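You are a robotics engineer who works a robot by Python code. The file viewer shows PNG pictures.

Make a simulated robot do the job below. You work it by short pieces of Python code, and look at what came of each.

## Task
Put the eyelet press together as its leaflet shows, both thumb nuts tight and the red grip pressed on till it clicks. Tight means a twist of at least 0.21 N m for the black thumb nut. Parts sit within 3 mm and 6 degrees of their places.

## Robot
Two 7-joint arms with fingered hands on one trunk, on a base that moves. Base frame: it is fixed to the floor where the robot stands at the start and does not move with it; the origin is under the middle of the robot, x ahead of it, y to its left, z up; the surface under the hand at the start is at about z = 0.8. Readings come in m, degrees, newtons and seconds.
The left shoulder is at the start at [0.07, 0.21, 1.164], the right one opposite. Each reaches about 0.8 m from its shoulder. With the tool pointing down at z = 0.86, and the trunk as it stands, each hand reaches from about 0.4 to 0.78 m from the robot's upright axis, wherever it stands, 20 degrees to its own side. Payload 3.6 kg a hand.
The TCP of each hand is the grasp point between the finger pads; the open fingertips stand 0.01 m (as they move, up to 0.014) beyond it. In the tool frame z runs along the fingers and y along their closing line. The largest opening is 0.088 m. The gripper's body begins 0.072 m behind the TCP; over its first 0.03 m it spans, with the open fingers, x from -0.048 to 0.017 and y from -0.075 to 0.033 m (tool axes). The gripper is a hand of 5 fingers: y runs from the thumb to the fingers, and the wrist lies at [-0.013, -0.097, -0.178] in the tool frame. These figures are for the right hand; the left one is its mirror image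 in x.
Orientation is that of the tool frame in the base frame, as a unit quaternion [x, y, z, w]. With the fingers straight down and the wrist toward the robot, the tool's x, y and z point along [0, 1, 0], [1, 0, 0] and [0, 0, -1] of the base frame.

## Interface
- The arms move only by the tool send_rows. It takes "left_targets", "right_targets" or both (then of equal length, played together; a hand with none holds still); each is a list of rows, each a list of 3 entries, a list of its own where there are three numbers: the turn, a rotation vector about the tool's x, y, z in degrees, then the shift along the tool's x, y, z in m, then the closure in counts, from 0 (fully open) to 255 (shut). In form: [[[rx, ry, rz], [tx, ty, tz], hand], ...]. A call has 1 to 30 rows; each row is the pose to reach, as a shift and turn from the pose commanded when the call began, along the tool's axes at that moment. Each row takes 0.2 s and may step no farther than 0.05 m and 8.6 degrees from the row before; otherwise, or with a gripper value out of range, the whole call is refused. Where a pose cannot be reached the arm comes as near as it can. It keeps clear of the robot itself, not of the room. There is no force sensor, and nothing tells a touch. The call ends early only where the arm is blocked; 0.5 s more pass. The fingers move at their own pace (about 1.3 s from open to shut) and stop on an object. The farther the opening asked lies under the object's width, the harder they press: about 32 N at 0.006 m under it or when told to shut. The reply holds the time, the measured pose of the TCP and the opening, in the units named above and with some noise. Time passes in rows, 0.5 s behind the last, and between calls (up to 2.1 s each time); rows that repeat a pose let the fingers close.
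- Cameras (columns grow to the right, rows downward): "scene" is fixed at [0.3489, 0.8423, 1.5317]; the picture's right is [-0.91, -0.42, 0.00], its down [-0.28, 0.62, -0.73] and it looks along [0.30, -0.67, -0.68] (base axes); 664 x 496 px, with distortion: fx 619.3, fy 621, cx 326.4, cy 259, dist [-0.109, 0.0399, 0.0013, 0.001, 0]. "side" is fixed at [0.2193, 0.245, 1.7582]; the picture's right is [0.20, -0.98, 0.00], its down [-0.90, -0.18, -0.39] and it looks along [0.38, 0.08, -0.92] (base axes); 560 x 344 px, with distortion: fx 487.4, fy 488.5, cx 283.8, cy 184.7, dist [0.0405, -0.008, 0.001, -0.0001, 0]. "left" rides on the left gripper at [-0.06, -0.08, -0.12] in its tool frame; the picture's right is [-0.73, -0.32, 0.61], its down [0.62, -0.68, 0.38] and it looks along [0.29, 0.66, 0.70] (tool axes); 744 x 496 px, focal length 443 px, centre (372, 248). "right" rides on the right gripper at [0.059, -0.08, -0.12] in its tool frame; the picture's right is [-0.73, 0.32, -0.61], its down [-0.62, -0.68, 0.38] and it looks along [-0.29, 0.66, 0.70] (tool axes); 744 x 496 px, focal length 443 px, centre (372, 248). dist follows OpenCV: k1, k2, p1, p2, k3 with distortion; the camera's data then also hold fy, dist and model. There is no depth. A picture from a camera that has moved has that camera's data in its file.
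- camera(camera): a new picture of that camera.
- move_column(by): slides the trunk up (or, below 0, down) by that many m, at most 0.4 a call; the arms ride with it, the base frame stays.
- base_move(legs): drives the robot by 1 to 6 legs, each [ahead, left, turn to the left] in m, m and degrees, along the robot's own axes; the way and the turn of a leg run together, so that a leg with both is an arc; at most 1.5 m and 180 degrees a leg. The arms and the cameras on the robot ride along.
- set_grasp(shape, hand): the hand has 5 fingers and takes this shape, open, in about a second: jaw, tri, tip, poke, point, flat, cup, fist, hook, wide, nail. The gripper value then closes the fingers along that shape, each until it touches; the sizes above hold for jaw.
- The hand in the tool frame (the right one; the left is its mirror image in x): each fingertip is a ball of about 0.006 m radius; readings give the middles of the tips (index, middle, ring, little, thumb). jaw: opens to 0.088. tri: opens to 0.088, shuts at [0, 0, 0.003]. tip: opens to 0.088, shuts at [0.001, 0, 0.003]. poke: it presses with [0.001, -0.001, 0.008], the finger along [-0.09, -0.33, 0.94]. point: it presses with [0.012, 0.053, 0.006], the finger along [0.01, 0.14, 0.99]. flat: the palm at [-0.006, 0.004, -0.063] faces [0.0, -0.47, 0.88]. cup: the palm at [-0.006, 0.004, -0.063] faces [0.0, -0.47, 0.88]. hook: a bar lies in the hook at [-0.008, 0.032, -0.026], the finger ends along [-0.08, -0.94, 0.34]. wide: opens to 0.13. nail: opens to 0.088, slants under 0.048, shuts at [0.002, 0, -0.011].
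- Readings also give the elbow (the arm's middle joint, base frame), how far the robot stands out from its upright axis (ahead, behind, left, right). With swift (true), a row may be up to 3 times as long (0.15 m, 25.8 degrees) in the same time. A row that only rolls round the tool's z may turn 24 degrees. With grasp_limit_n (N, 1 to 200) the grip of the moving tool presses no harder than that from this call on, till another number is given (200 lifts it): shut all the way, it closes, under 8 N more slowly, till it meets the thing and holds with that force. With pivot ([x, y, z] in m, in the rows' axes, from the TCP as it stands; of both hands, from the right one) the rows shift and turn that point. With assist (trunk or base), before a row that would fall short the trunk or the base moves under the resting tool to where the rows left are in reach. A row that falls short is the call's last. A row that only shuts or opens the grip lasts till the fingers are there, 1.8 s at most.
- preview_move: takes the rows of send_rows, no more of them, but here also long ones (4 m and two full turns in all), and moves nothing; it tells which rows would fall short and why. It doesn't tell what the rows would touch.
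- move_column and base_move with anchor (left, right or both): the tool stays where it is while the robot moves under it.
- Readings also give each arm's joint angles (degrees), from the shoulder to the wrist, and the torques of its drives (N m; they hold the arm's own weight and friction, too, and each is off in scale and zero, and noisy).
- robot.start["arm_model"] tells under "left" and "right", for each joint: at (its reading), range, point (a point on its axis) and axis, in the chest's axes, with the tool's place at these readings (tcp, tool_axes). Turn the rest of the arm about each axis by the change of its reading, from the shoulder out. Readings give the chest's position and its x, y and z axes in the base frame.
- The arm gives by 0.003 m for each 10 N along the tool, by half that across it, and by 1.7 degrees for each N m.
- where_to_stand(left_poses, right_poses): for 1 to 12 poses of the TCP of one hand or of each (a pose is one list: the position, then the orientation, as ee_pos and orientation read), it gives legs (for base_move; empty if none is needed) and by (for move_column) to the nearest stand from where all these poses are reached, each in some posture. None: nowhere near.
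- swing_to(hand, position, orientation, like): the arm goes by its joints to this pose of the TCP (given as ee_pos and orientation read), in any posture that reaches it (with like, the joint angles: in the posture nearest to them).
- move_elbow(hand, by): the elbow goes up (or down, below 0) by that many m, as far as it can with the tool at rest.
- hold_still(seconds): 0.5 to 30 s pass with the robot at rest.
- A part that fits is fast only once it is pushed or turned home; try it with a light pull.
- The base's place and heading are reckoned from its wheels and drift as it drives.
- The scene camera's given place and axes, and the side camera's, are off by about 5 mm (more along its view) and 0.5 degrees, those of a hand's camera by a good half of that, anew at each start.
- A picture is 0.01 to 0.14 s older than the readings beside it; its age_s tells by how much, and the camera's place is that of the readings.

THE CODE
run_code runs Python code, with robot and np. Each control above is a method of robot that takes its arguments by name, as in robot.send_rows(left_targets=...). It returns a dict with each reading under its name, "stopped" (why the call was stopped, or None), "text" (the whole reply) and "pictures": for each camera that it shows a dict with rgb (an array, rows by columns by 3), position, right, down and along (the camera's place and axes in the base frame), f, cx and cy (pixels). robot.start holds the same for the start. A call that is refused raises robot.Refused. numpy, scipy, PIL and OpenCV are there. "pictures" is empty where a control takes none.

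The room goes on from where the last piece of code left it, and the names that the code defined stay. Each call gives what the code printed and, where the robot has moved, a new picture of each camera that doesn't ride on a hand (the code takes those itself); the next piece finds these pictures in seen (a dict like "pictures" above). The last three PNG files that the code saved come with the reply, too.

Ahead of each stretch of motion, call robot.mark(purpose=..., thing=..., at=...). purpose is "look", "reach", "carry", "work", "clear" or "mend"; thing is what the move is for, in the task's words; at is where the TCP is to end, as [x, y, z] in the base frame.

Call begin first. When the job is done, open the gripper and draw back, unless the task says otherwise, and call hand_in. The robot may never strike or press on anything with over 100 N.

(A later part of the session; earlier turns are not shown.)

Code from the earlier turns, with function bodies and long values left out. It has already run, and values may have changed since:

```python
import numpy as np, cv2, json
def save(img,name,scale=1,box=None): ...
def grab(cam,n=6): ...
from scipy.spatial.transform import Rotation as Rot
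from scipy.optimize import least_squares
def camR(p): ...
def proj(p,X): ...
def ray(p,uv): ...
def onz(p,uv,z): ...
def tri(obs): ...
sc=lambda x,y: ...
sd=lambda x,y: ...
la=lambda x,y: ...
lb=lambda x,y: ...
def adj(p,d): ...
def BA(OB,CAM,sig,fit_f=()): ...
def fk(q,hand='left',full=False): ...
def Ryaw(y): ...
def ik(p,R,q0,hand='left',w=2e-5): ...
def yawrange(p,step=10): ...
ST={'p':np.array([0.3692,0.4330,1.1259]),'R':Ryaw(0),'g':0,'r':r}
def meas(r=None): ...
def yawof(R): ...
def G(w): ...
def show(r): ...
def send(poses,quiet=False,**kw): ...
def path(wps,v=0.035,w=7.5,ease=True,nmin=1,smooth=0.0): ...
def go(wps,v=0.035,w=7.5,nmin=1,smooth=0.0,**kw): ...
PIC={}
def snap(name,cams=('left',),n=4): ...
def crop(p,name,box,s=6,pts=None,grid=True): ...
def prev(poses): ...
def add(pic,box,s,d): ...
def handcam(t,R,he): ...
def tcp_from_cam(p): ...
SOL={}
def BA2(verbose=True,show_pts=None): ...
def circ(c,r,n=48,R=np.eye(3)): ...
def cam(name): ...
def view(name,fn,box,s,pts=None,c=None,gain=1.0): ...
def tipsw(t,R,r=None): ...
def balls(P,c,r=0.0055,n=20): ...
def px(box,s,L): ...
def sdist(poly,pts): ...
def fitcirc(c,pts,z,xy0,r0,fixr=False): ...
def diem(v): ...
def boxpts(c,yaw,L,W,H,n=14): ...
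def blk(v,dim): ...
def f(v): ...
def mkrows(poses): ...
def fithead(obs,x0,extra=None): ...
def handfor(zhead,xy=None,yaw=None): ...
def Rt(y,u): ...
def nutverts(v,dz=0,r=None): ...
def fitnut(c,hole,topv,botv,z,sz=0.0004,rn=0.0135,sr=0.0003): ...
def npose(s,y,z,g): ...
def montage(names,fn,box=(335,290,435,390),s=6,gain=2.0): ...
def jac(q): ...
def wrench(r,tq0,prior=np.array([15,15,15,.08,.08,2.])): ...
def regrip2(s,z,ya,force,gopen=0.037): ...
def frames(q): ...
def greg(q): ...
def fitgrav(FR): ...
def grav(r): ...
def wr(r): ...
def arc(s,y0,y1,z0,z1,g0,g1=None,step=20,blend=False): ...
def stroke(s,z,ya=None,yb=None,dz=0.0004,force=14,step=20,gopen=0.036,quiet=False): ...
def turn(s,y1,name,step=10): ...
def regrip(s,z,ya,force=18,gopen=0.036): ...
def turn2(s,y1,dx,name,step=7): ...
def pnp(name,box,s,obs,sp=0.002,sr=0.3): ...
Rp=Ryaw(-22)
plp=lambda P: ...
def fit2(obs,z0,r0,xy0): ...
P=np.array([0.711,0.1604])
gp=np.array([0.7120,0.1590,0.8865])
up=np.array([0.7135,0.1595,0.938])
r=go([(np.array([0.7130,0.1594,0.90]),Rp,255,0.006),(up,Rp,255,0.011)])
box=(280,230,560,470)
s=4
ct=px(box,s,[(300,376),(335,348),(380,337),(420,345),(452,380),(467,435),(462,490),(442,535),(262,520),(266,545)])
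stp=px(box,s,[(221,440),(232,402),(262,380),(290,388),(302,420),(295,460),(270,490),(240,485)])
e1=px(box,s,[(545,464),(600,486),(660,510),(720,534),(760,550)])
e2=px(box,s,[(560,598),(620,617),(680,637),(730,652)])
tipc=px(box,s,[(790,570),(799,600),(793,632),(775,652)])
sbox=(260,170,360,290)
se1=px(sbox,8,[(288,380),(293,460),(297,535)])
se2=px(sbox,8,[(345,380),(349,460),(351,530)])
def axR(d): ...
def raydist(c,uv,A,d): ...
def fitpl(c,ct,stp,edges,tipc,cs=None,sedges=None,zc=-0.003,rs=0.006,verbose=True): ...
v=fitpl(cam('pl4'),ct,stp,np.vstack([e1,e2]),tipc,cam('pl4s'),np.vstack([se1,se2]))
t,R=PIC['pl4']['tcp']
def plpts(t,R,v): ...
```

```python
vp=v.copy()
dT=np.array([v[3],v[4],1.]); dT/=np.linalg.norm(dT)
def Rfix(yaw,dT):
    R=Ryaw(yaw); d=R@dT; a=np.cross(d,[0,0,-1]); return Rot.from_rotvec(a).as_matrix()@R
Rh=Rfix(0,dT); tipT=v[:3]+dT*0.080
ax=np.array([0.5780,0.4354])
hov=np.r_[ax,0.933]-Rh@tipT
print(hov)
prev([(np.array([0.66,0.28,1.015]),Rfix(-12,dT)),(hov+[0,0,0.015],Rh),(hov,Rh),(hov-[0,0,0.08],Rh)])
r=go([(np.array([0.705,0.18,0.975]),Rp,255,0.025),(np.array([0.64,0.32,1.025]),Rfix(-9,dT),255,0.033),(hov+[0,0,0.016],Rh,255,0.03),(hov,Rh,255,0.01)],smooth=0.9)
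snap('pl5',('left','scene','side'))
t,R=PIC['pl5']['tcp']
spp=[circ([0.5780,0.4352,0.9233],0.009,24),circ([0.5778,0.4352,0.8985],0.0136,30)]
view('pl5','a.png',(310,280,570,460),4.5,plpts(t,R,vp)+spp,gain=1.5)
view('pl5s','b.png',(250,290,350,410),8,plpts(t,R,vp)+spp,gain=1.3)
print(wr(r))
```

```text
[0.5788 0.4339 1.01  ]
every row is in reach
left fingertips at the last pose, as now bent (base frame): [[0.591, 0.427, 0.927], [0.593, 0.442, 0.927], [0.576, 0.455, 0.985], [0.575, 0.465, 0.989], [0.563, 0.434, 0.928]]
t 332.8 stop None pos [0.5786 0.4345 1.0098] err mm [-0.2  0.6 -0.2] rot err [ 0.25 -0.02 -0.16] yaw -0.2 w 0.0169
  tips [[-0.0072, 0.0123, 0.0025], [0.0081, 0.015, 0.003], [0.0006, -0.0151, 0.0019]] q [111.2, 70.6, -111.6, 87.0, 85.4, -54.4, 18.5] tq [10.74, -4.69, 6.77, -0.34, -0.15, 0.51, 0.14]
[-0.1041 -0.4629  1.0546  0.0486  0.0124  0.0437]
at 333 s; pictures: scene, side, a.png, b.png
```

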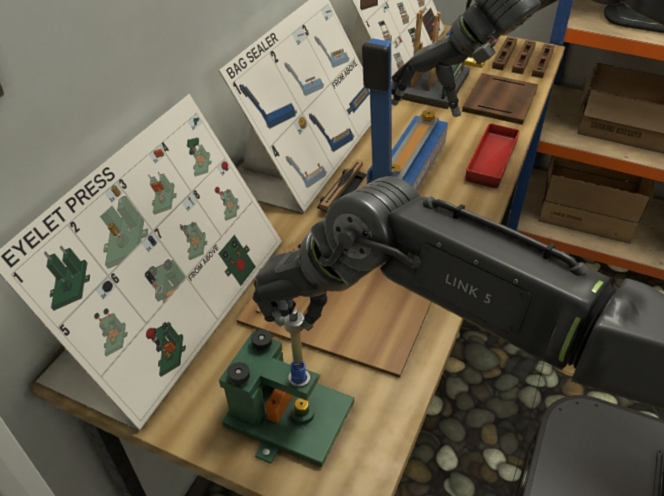

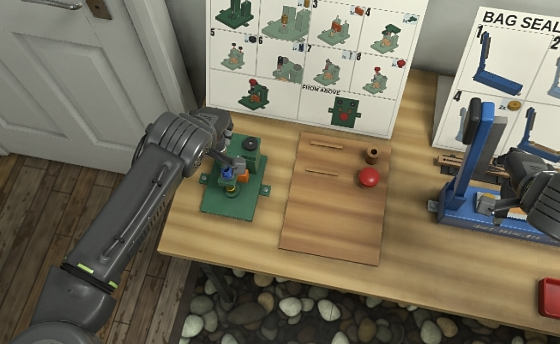

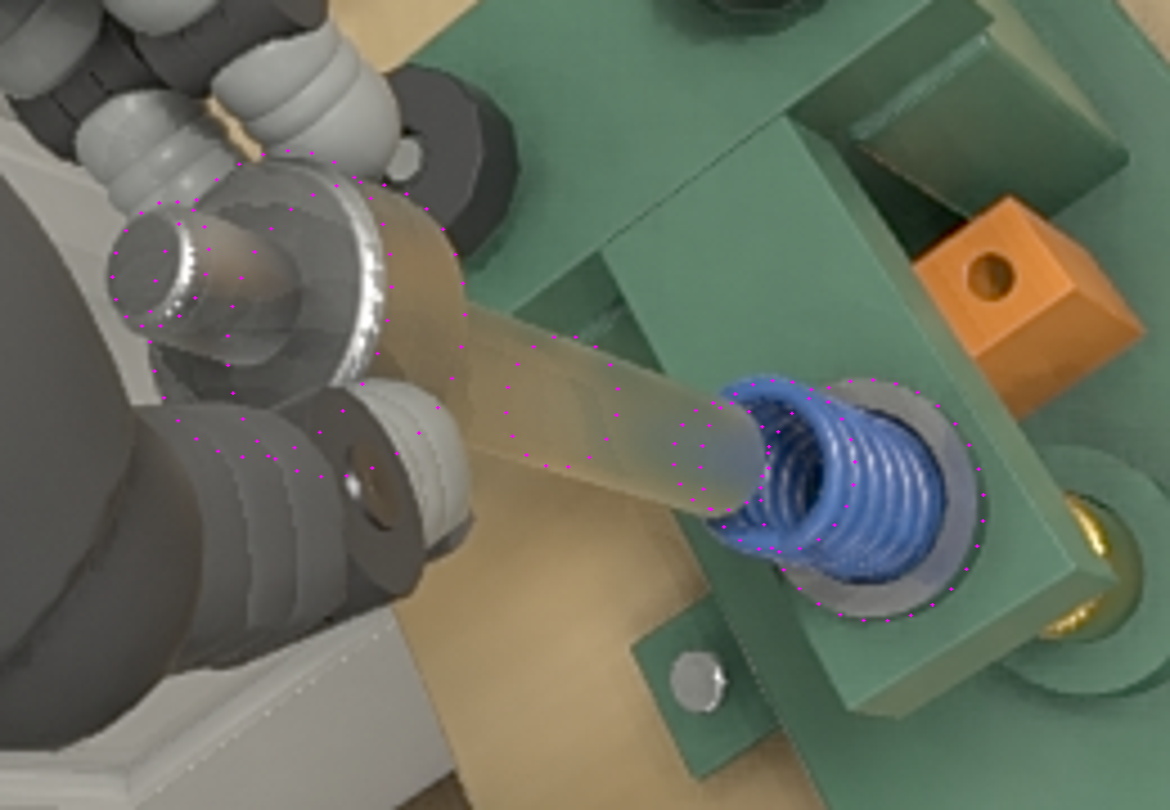

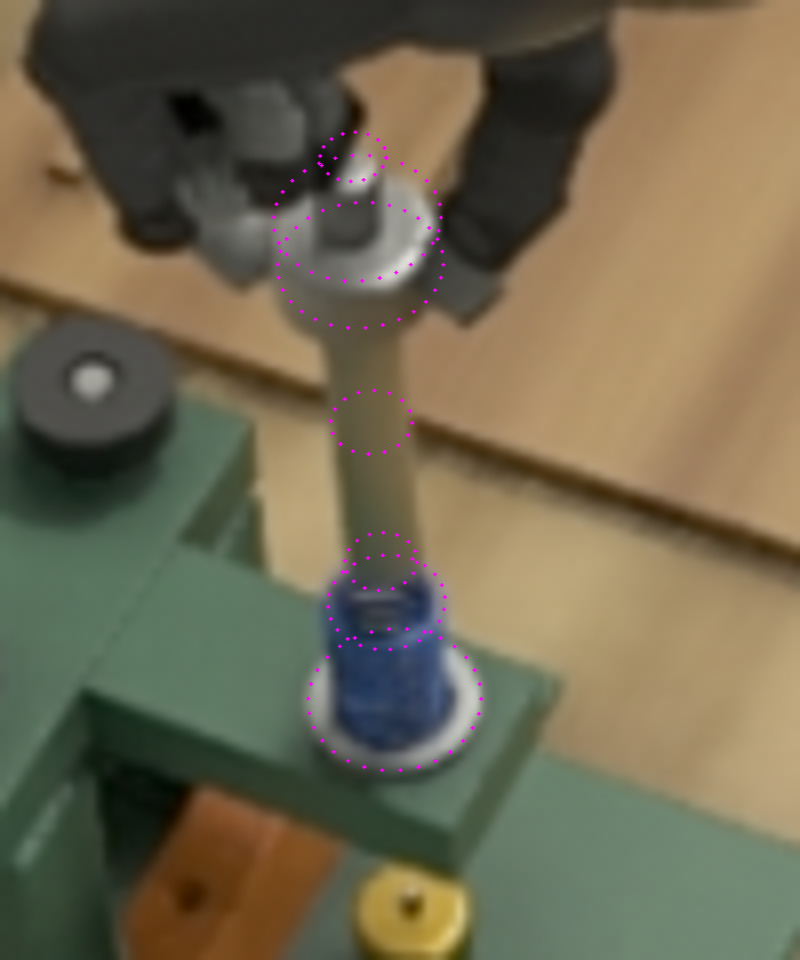

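```python
view('pl5','a.png',(420,330,540,430),9,None,gain=1.5)
view('pl5s','b.png',(275,305,320,395),12,None,gain=1.3)
view('pl5','c.png',(420,170,744,496),3.2,[SOL['X'][k][None] for k in ['sR','scrL','scrR','so1','studRt','studLt','tab1']],gain=1.5)
```

```text
at 333 s; pictures: a.png, b.png, c.png
```

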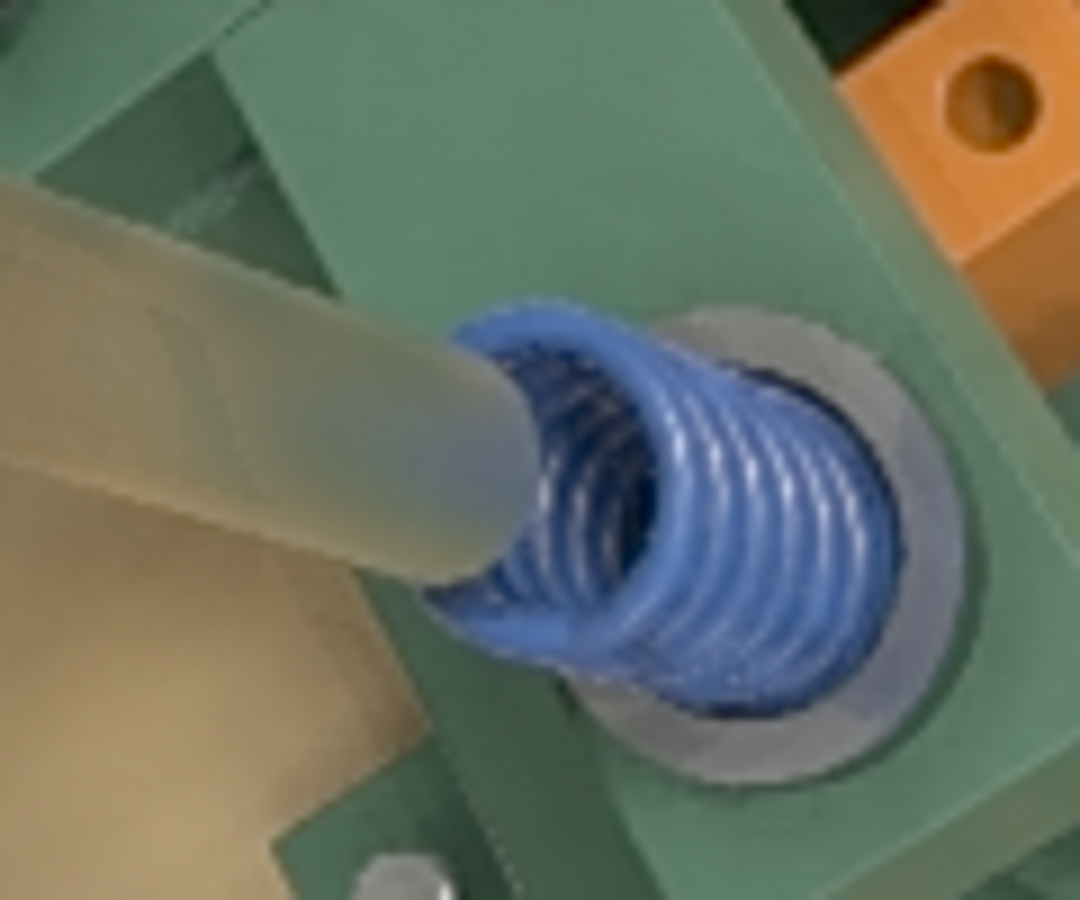

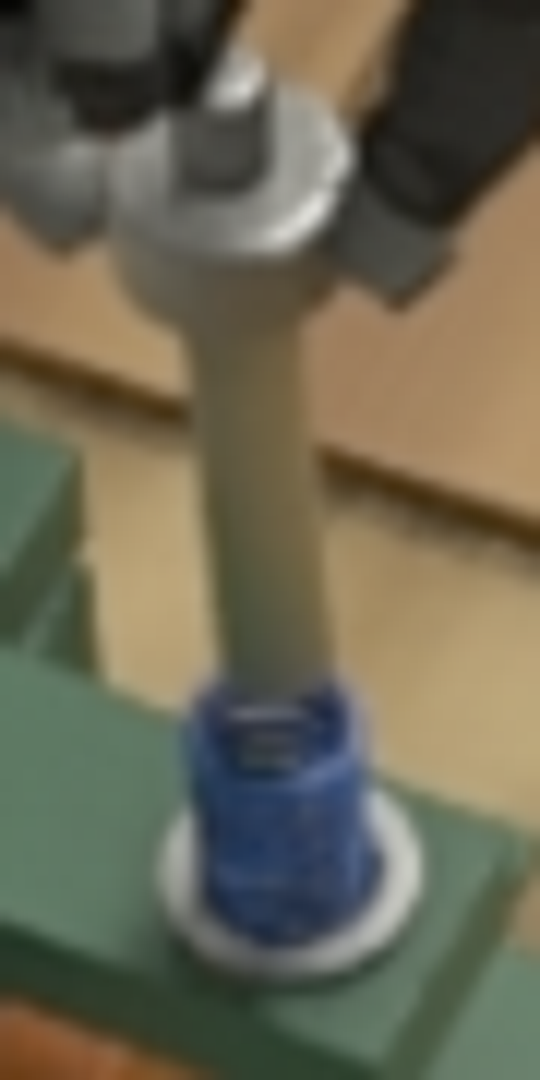

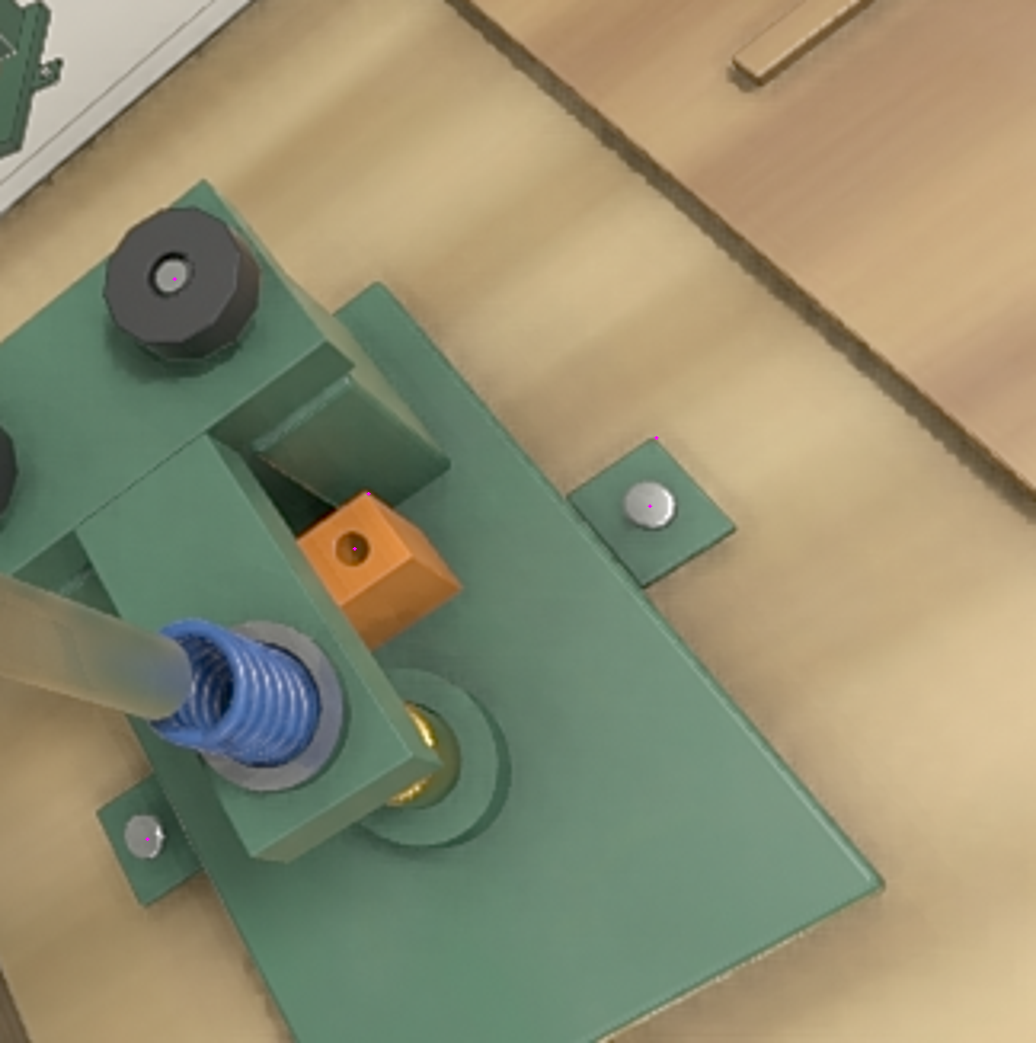

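```python
c=pnp('pl5',(420,170,744,496),3.2,{'studRt':(171,275),'sR':(351,548),'so1':(366,491),'scrR':(650,504),'scrL':(144,835),'tab1':(653,437)})
SOL['C']['pl5']=c
b1=(310,280,570,460); b2=(420,330,540,430); b3=(275,305,320,395)
ct=px(b1,4.5,[(200,200),(240,168),(290,156),(335,170),(370,208),(386,265),(380,325),(358,372),(150,355),(158,390)])
stp=px(b1,4.5,[(108,275),(120,232),(152,208),(183,215),(196,250),(188,295),(162,326),(130,322)])
ed=np.vstack([px(b2,9,[(0,168),(100,206),(200,245),(300,283),(400,322),(0,461),(100,491),(200,521),(300,551),(390,578)]),px(b1,4.5,[(470,303),(475,452)])])
tipc=px(b2,9,[(510,380),(533,420),(541,470),(530,520),(500,563)])
sed=px(b3,12,[(187,350),(203,480),(218,620),(303,350),(316,480),(332,620)])
v=fitpl(c,ct,stp,ed,tipc); 
v=fitpl(c,ct,stp,ed,tipc,cam('pl5s'),sed)
t,R=c['tcp']; A=t+R@v[:3]; d=R@np.array([v[3],v[4],1.]); d/=np.linalg.norm(d)
print('A',A,'d',d,'tip',A+d*v[5],'at .923',A+d*(0.923-A[2])/d[2],'at .894',A+d*(0.894-A[2])/d[2])
so=px(b2,9,[(455,335),(500,308),(550,299),(605,313),(655,355),(690,420),(698,490),(680,565),(640,625),(590,660),(530,664),(470,645),(425,600)])
si=px(b2,9,[(495,355),(540,343),(590,355),(635,400),(657,470),(648,540),(615,592),(560,615),(500,615)])
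rg=px(b2,9,[(660,325),(730,305),(810,318),(890,370),(945,450),(967,540),(950,640),(900,722),(830,772),(750,787),(670,770),(600,720)])
for z in [0.922,0.923,0.924]: print(z,fitcirc(c,so,z,ax,0.009),fitcirc(c,si,z,ax,0.007))
print('ring',fitcirc(c,rg,0.8985,ax,0.0136))
sos=px(b3,12,[(185,725),(205,692),(345,682),(365,720),(350,765),(280,797),(210,778)])
for z in [0.922,0.923,0.924]: print(z,fitcirc(cam('pl5s'),sos,z,ax,0.009))
```

```text
d mm [-0.52 -0.21 -0.86] deg [ 0.01 -0.    0.17] res [[0.2, 0.3], [0.2, -0.6], [-0.1, 0.1], [-0.7, 0.1], [0.0, 0.5], [0.5, -0.4]] sd [0.91 0.65 0.93]
A mm [ 2.32 -0.49 -2.63] tilt deg [-0.54  1.13] +- [0.28 0.32] L [79.14 12.69  6.09] tipT [ 1.57  1.07 76.51] max res 1.38
A mm [ 2.29 -0.53 -2.68] tilt deg [-0.64  1.01] +- [0.26 0.29] L [78.78 12.66  6.05] tipT [ 1.41  0.86 76.1 ] max res 1.32
A [0.5776 0.4365 1.0117] d [-0.0021  0.0032 -1.    ] tip [0.5774 0.4368 0.9329] at .923 [0.5774 0.4368 0.923 ] at .894 [0.5774 0.4369 0.894 ]
0.922 (array([0.5785, 0.4364, 0.0095]), np.float64(0.63)) (array([0.5785, 0.4366, 0.0073]), np.float64(0.35))
0.923 (array([0.5781, 0.4361, 0.0095]), np.float64(0.63)) (array([0.5781, 0.4362, 0.0073]), np.float64(0.35))
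0.924 (array([0.5777, 0.4358, 0.0094]), np.float64(0.63)) (array([0.5778, 0.4359, 0.0072]), np.float64(0.35))
ring (array([0.5775, 0.4351, 0.0135]), np.float64(0.37))
0.922 (array([0.5786, 0.435 , 0.0091]), np.float64(0.24))
0.923 (array([0.5782, 0.4357, 0.009 ]), np.float64(0.24))
0.924 (array([0.5779, 0.4363, 0.009 ]), np.float64(0.24))
at 333 s; pictures: none, as the robot has not moved
```

```python
vp=v.copy()
h2=hov+[0.0002,-0.0007,0]
r=send([(h2-[0,0,dz],Rh,255) for dz in [0.003,0.007,0.010,0.013,0.016]])
snap('pl6',('left','scene'))
view('pl6','a.png',(400,310,540,430),8,None,gain=1.5)
view('pl6s','b.png',(265,305,330,405),10,None,gain=1.3)
print(wr(r))
```

```text
t 334.2 stop None pos [0.5781 0.4344 0.9929] err mm [-0.9  1.2 -1.1] rot err [ 0.25 -0.02 -0.16] yaw -0.2 w 0.0167
  tips [[-0.0072, 0.0123, 0.0025], [0.0074, 0.0131, 0.0036], [-0.0002, -0.0156, 0.0015]] q [109.3, 70.7, -111.9, 87.3, 84.4, -52.3, 19.3] tq [10.55, -3.35, 6.71, -0.18, -0.21, 0.61, 0.15]
[ 0.3851 -0.3045  0.5741  0.0359 -0.0345  0.0444]
at 334 s; pictures: scene, side, a.png, b.png
```

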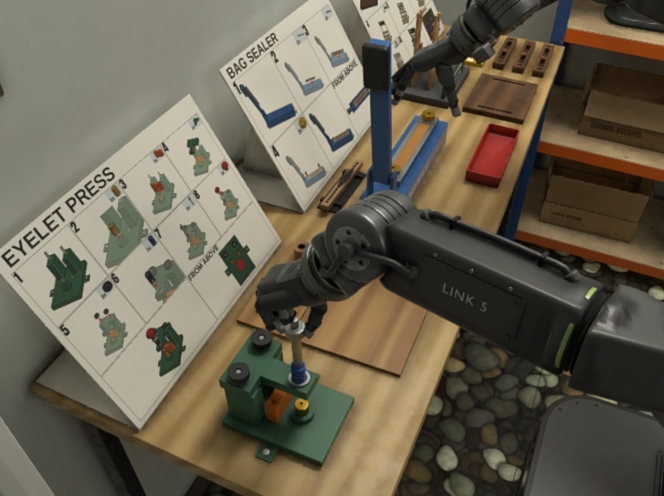

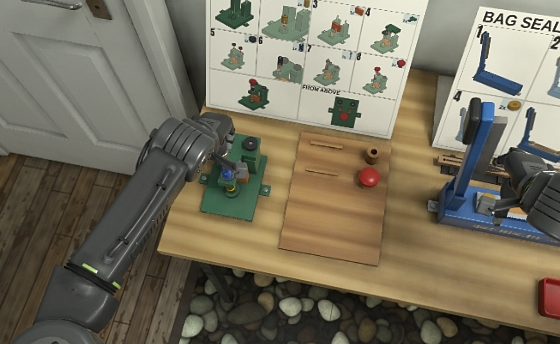

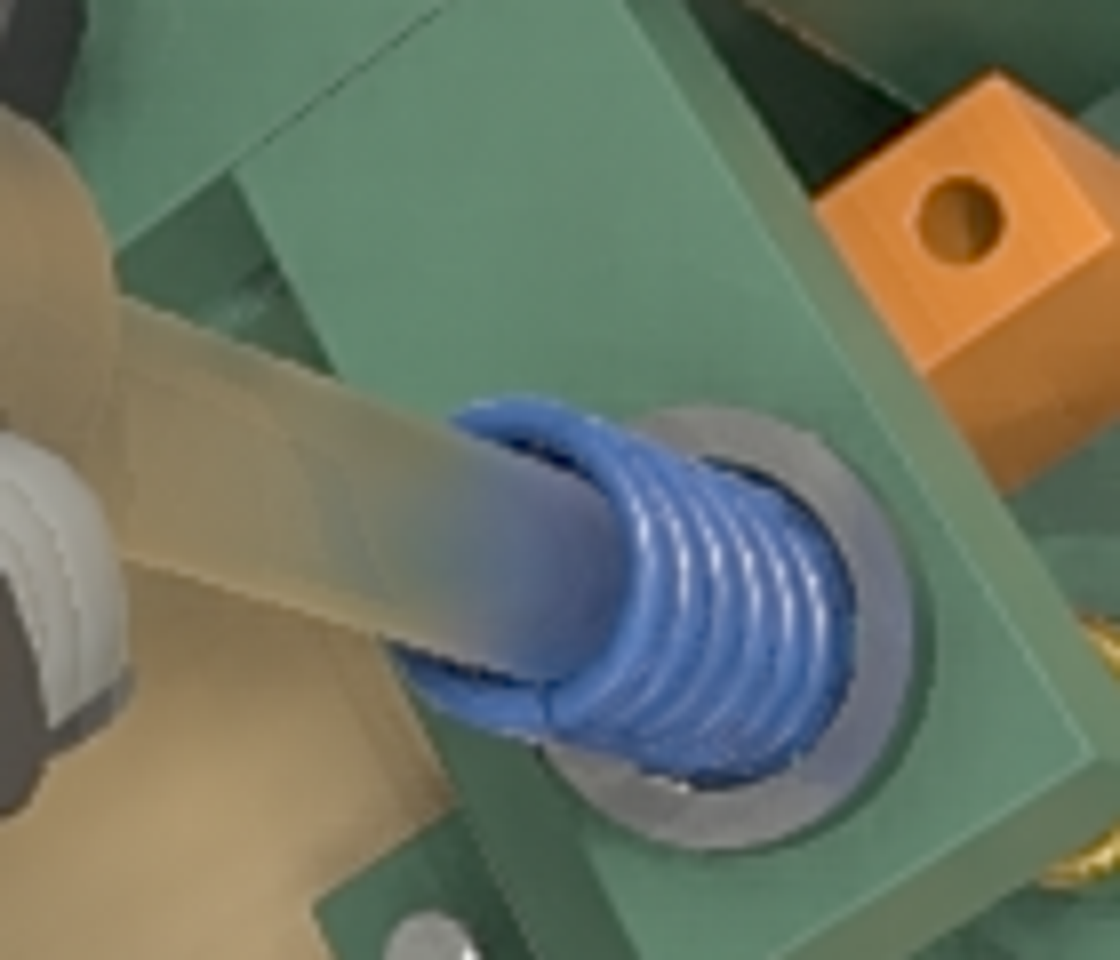

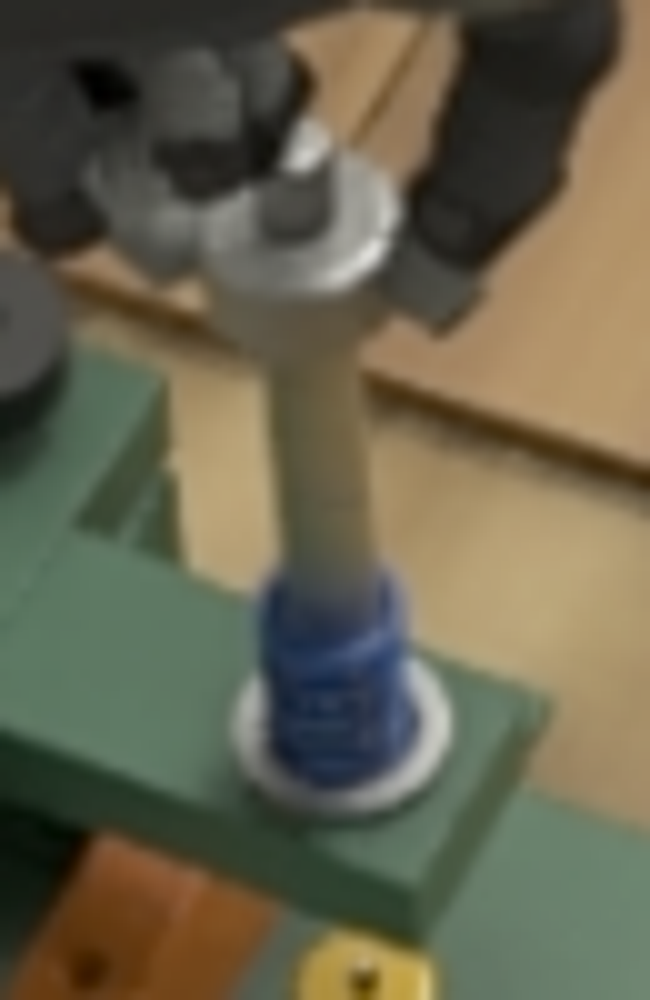

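```python
h3=h2+[-0.0001,-0.0009,0]
r=send([(h2+(h3-h2)*u-[0,0,dz],Rh,255) for u,dz in [(0.2,0.020),(0.5,0.026),(0.8,0.031),(1,0.035),(1,0.038),(1,0.041),(1,0.043)]])
snap('pl7',('left','scene'))
view('pl7','a.png',(320,280,520,440),5.5,None,gain=1.5)
view('pl7s','b.png',(265,315,330,425),9,None,gain=1.3)
print(wr(r))
```

```text
t 336.0 stop None pos [0.5776 0.4333 0.9663] err mm [-1.3  1.  -0.7] rot err [ 0.25 -0.02 -0.16] yaw -0.2 w 0.0167
  tips [[-0.0072, 0.0123, 0.0025], [0.0074, 0.0131, 0.0036], [-0.0002, -0.0156, 0.0015]] q [109.5, 70.3, -116.9, 87.6, 83.9, -47.6, 20.7] tq [10.53, -3.43, 6.46, -0.34, -0.18, 0.55, 0.13]
[ 0.2514 -0.2378  0.216   0.019  -0.0273  0.0172]
at 336 s; pictures: scene, side, a.png, b.png
```

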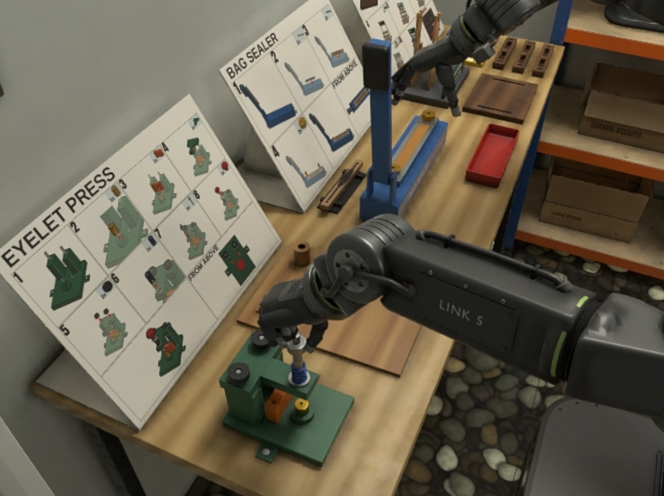

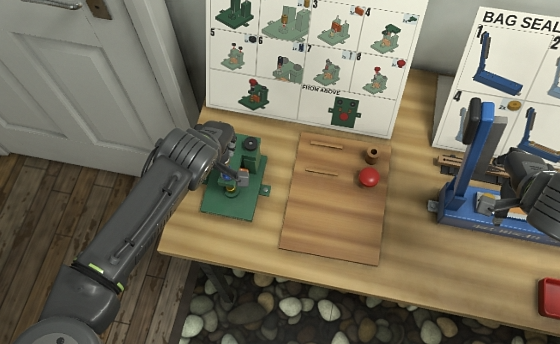

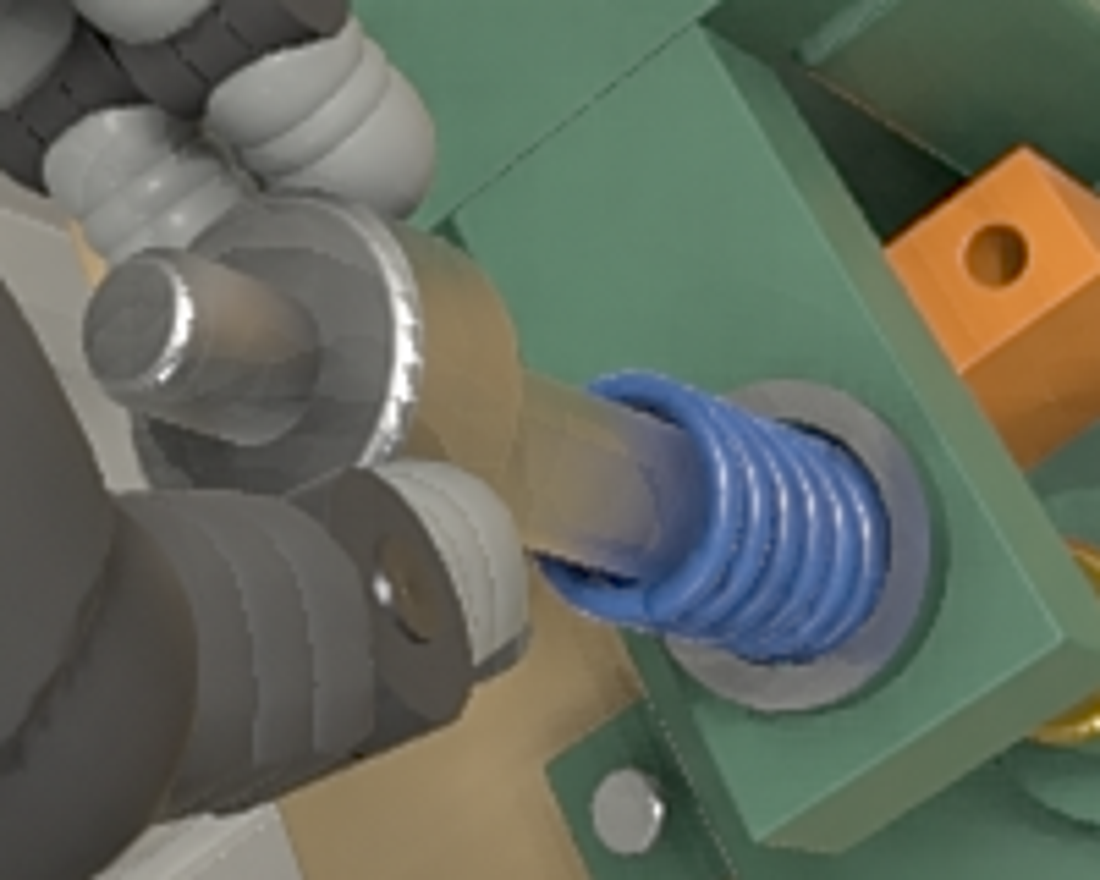

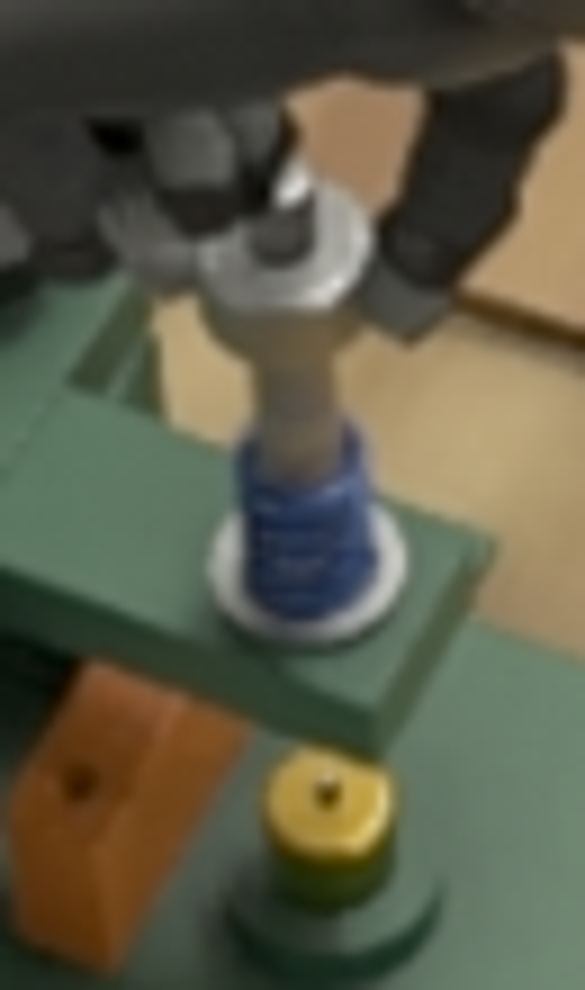

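```python
h4=h3+[0,0.0002,0]
r=send([(h4-[0,0,dz],Rh,255) for dz in [0.047,0.053,0.060,0.066,0.071,0.075,0.0775,0.079]])
snap('pl8',('left','scene'))
view('pl8','a.png',(320,280,520,440),5.5,None,gain=1.5)
view('pl8s','b.png',(265,315,330,425),9,None,gain=1.3)
print(wr(r))
```

```text
t 338.0 stop None pos [0.5794 0.4324 0.9334] err mm [ 0.5 -0.1  2.4] rot err [ 0.25 -0.18 -0.08] yaw -0.1 w 0.0161
  tips [[-0.0063, 0.0132, 0.002], [0.0074, 0.014, 0.0028], [-0.0018, -0.0155, 0.0017]] q [105.0, 69.6, -117.4, 86.8, 82.0, -42.9, 22.3] tq [9.15, -2.8, 5.49, -0.57, 0.0, 0.21, 0.04]
[-0.6314  0.0196 -1.6628 -0.0552  0.0176 -0.0852]
at 338 s; pictures: scene, side, a.png, b.png
```

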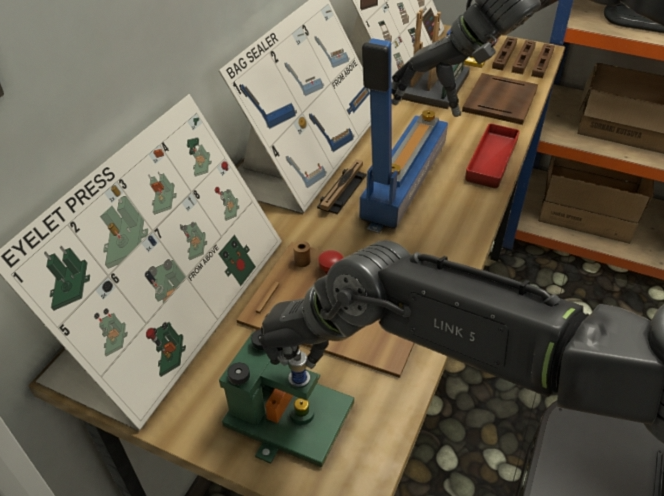

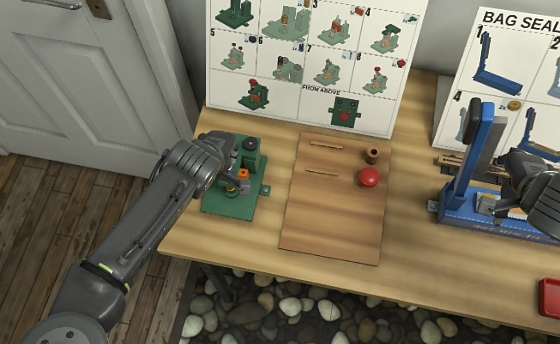

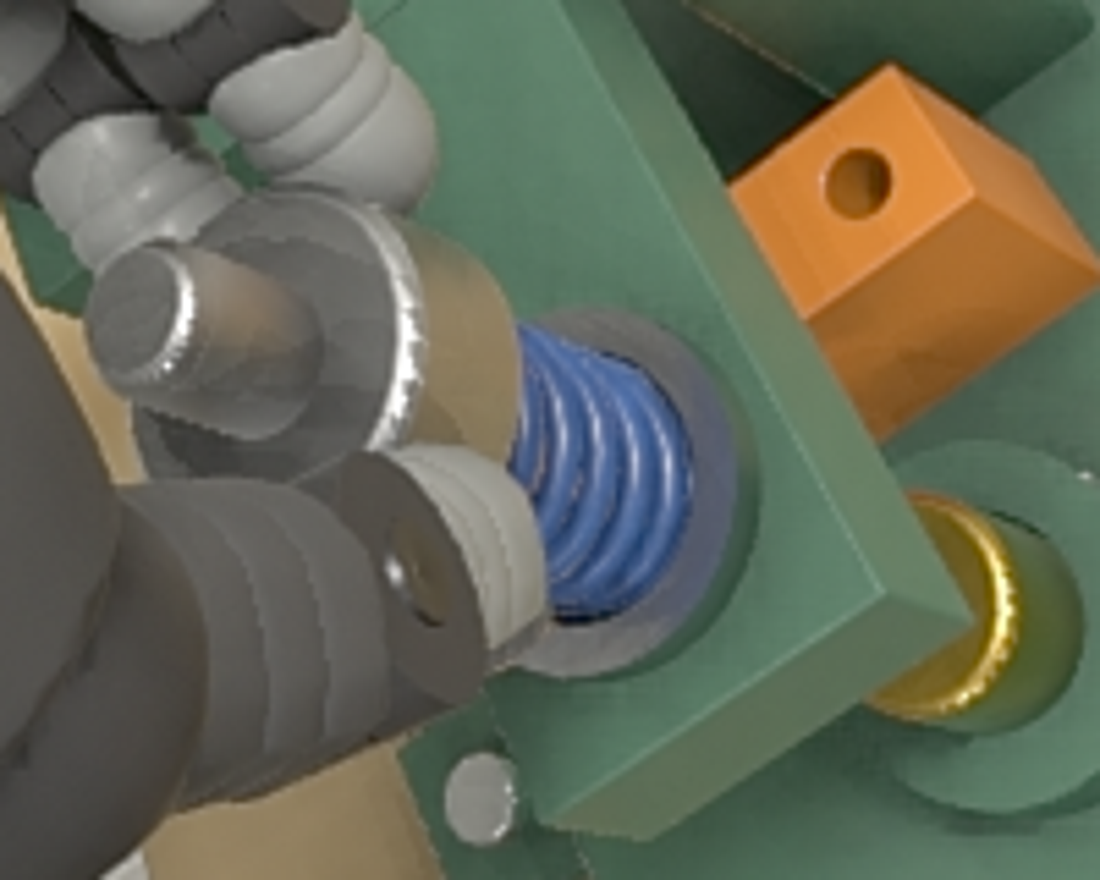

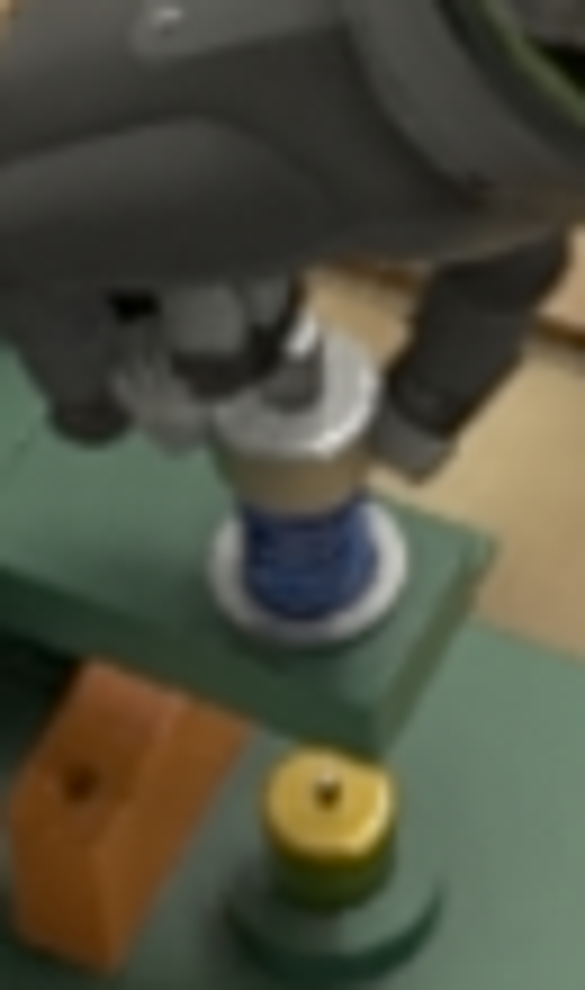

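```python
cs=cam('pl5s')
for uv in [(392,228),(362,218),(375,228),(437,160),(318,208),(337,213)]: print(uv,np.round(onz(cs,uv,0.803),3))
Q=np.array([0.658,0.160])
for yw in [-70,-80,-90]:
    prev([(np.r_[0.579,0.4325,0.975],Rh),(np.array([0.62,0.3,0.97]),Ryaw(yw/2)),(np.r_[Q,0.90],Ryaw(yw)),(np.r_[Q,0.832],Ryaw(yw))])
robot.mark(purpose='clear',thing='plunger',at=[0.579,0.4325,0.975])
g=G(0.040)
r=send([(ST['p'],Rh,g)],grasp_limit_n=13)
snap('pl9',('left','scene'))
montage(['pl8','pl9'],'a.png',(320,280,480,420),4.5,1.5)
rp=[circ([*Q,0.834],0.0215,40),circ([*Q,0.826],0.0215,40),circ([*Q,0.808],0.011,24)]
view('pl9s','b.png',(310,240,355,285),18,rp,gain=1.3)
view('A','c.png',(630,40,744,150),9,rp,gain=1.5)
```

```text
(392, 228) [0.605 0.008 0.803]
(362, 218) [0.666 0.004 0.803]
(375, 228) [0.633 0.021 0.803]
(437, 160) [ 0.594 -0.237  0.803]
(318, 208) [0.753 0.01  0.803]
(337, 213) [0.714 0.009 0.803]
every row is in reach
left fingertips at the last pose, as now bent (base frame): [[0.656, 0.146, 0.829], [0.67, 0.15, 0.829], [0.676, 0.171, 0.887], [0.685, 0.175, 0.891], [0.652, 0.174, 0.83]]
every row is in reach
left fingertips at the last pose, as now bent (base frame): [[0.653, 0.146, 0.829], [0.668, 0.148, 0.829], [0.678, 0.168, 0.887], [0.688, 0.17, 0.891], [0.654, 0.175, 0.83]]
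left hand would fall short: row 3, 4 (row 3: joint 6 at its end (1 is at the shoulder); short by 0.008 m and 2.0 degrees; no clear posture reaches the last pose from here; it does with the base 0.1 m ahead and 0.0 to the left; it does with the tool turned by [21.0, -21.0, 0.0] degrees about the base axes; with assist the robot looks for a place from which the rows are in reach)
left fingertips at the last pose, as now bent (base frame): [[0.651, 0.147, 0.829], [0.666, 0.146, 0.829], [0.679, 0.164, 0.887], [0.689, 0.165, 0.891], [0.657, 0.175, 0.83]]
t 339.6 stop None pos [0.5791 0.4337 0.9327] err mm [0.2 1.2 1.7] rot err [ 0.09 -0.02 -0.  ] yaw 0.0 w 0.0399
  tips [[-0.008, 0.0259, 0.0031], [0.0071, 0.0253, 0.0031], [0.0005, -0.027, 0.0033]] q [104.9, 69.6, -117.4, 86.8, 82.0, -42.9, 22.3] tq [10.72, -2.99, 6.14, -0.49, -0.11, 0.4, 0.1]
at 340 s; pictures: scene, side, a.png, b.png, c.png
```

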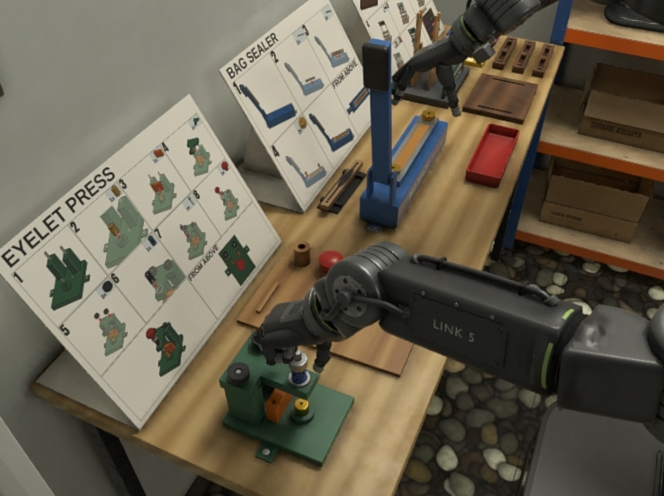

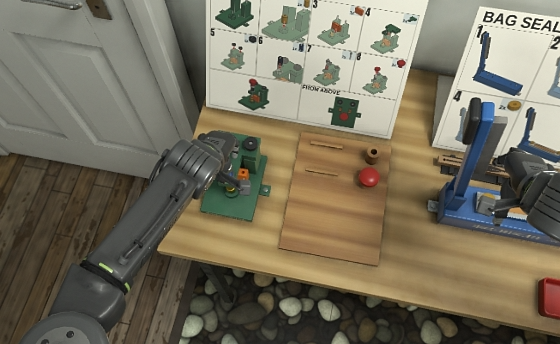

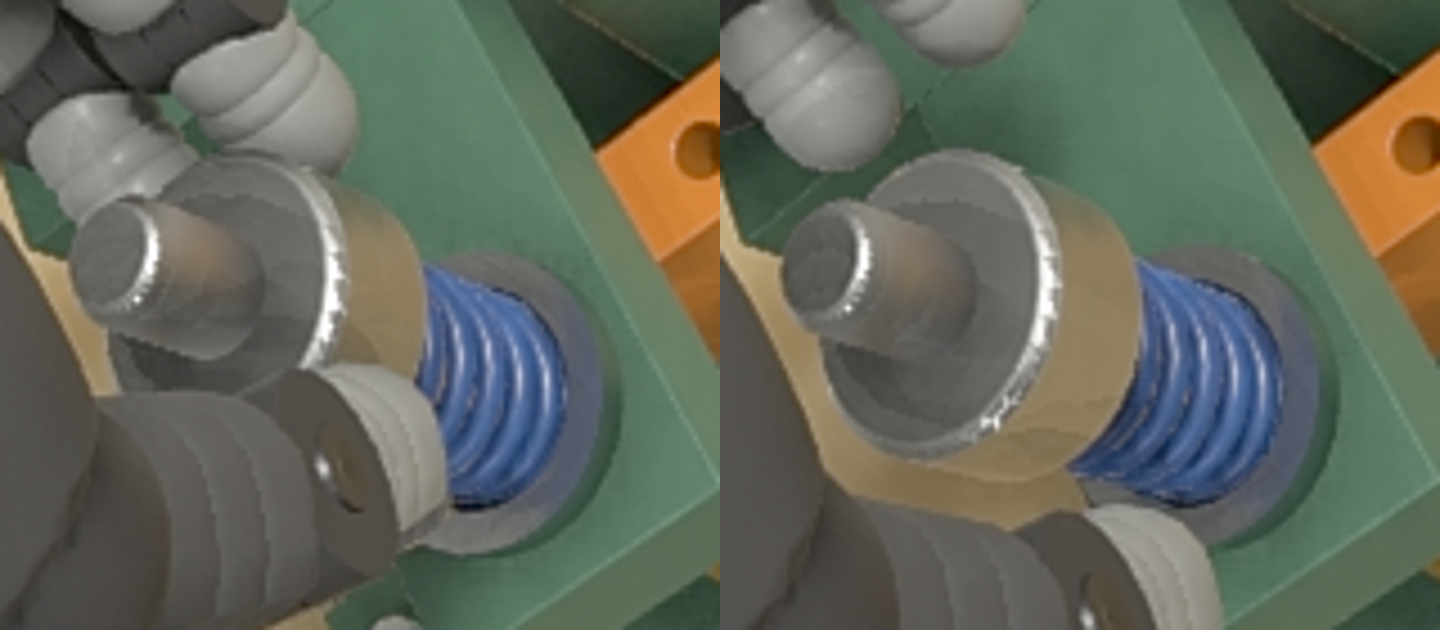

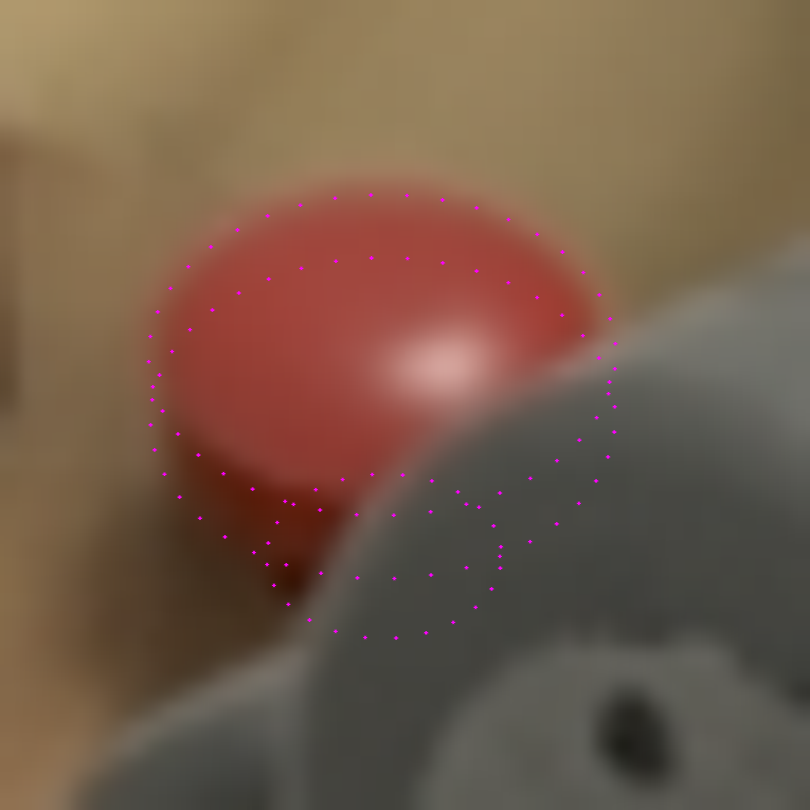

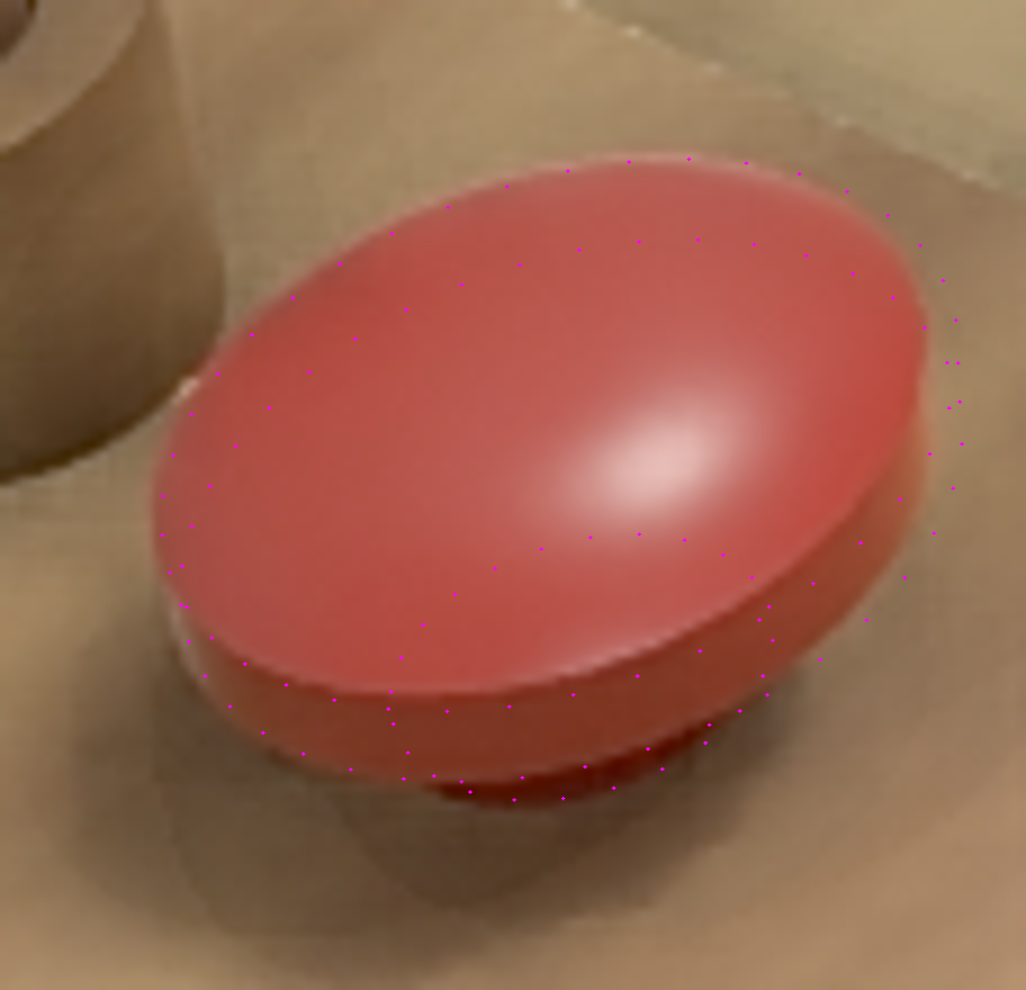

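```python
Q=np.array([0.658,0.1605]); Rg=Ryaw(-78)
robot.mark(purpose='reach',thing='red grip',at=[0.658,0.1605,0.834])
hov=np.r_[Q,0.862]
r=go([(np.r_[0.579,0.4330,0.975],Rh,g,0.018),(np.array([0.625,0.28,0.965]),Ryaw(-45),G(0.055),0.04),(np.r_[Q,0.895],Ryaw(-75),G(0.062),0.035),(hov,Rg,G(0.062),0.018)],smooth=0.8)
snap('rg1',('left','scene','side'))
rp=lambda Q:[circ([*Q,0.8355],0.021,40),circ([*Q,0.826],0.021,40),circ([*Q,0.808],0.011,24)]
view('rg1','a.png',(240,180,560,470),3.5,rp(Q),gain=1.5)
view('rg1s','b.png',(270,200,380,300),9,rp(Q),gain=1.3)
view('rg1s','c.png',(220,320,360,440),7,None,gain=1.3)
print(wr(r))
```

```text
t 344.0 stop None pos [0.6586 0.1629 0.8599] err mm [ 0.6  2.4 -2.1] rot err [-0.04  0.34 -0.07] yaw -78.1 w 0.0621
  tips [[-0.0079, 0.0357, 0.0029], [0.0076, 0.0371, 0.0029], [-0.0002, -0.0369, 0.0029]] q [78.8, 20.4, -90.6, 32.3, 125.0, -66.7, -77.4] tq [16.42, 0.81, 3.73, 0.63, 0.46, 0.04, 0.07]
[ 0.1196 -0.2868 -0.0922 -0.0139 -0.0128 -0.0431]
at 344 s; pictures: scene, side, a.png, b.png, c.png
```

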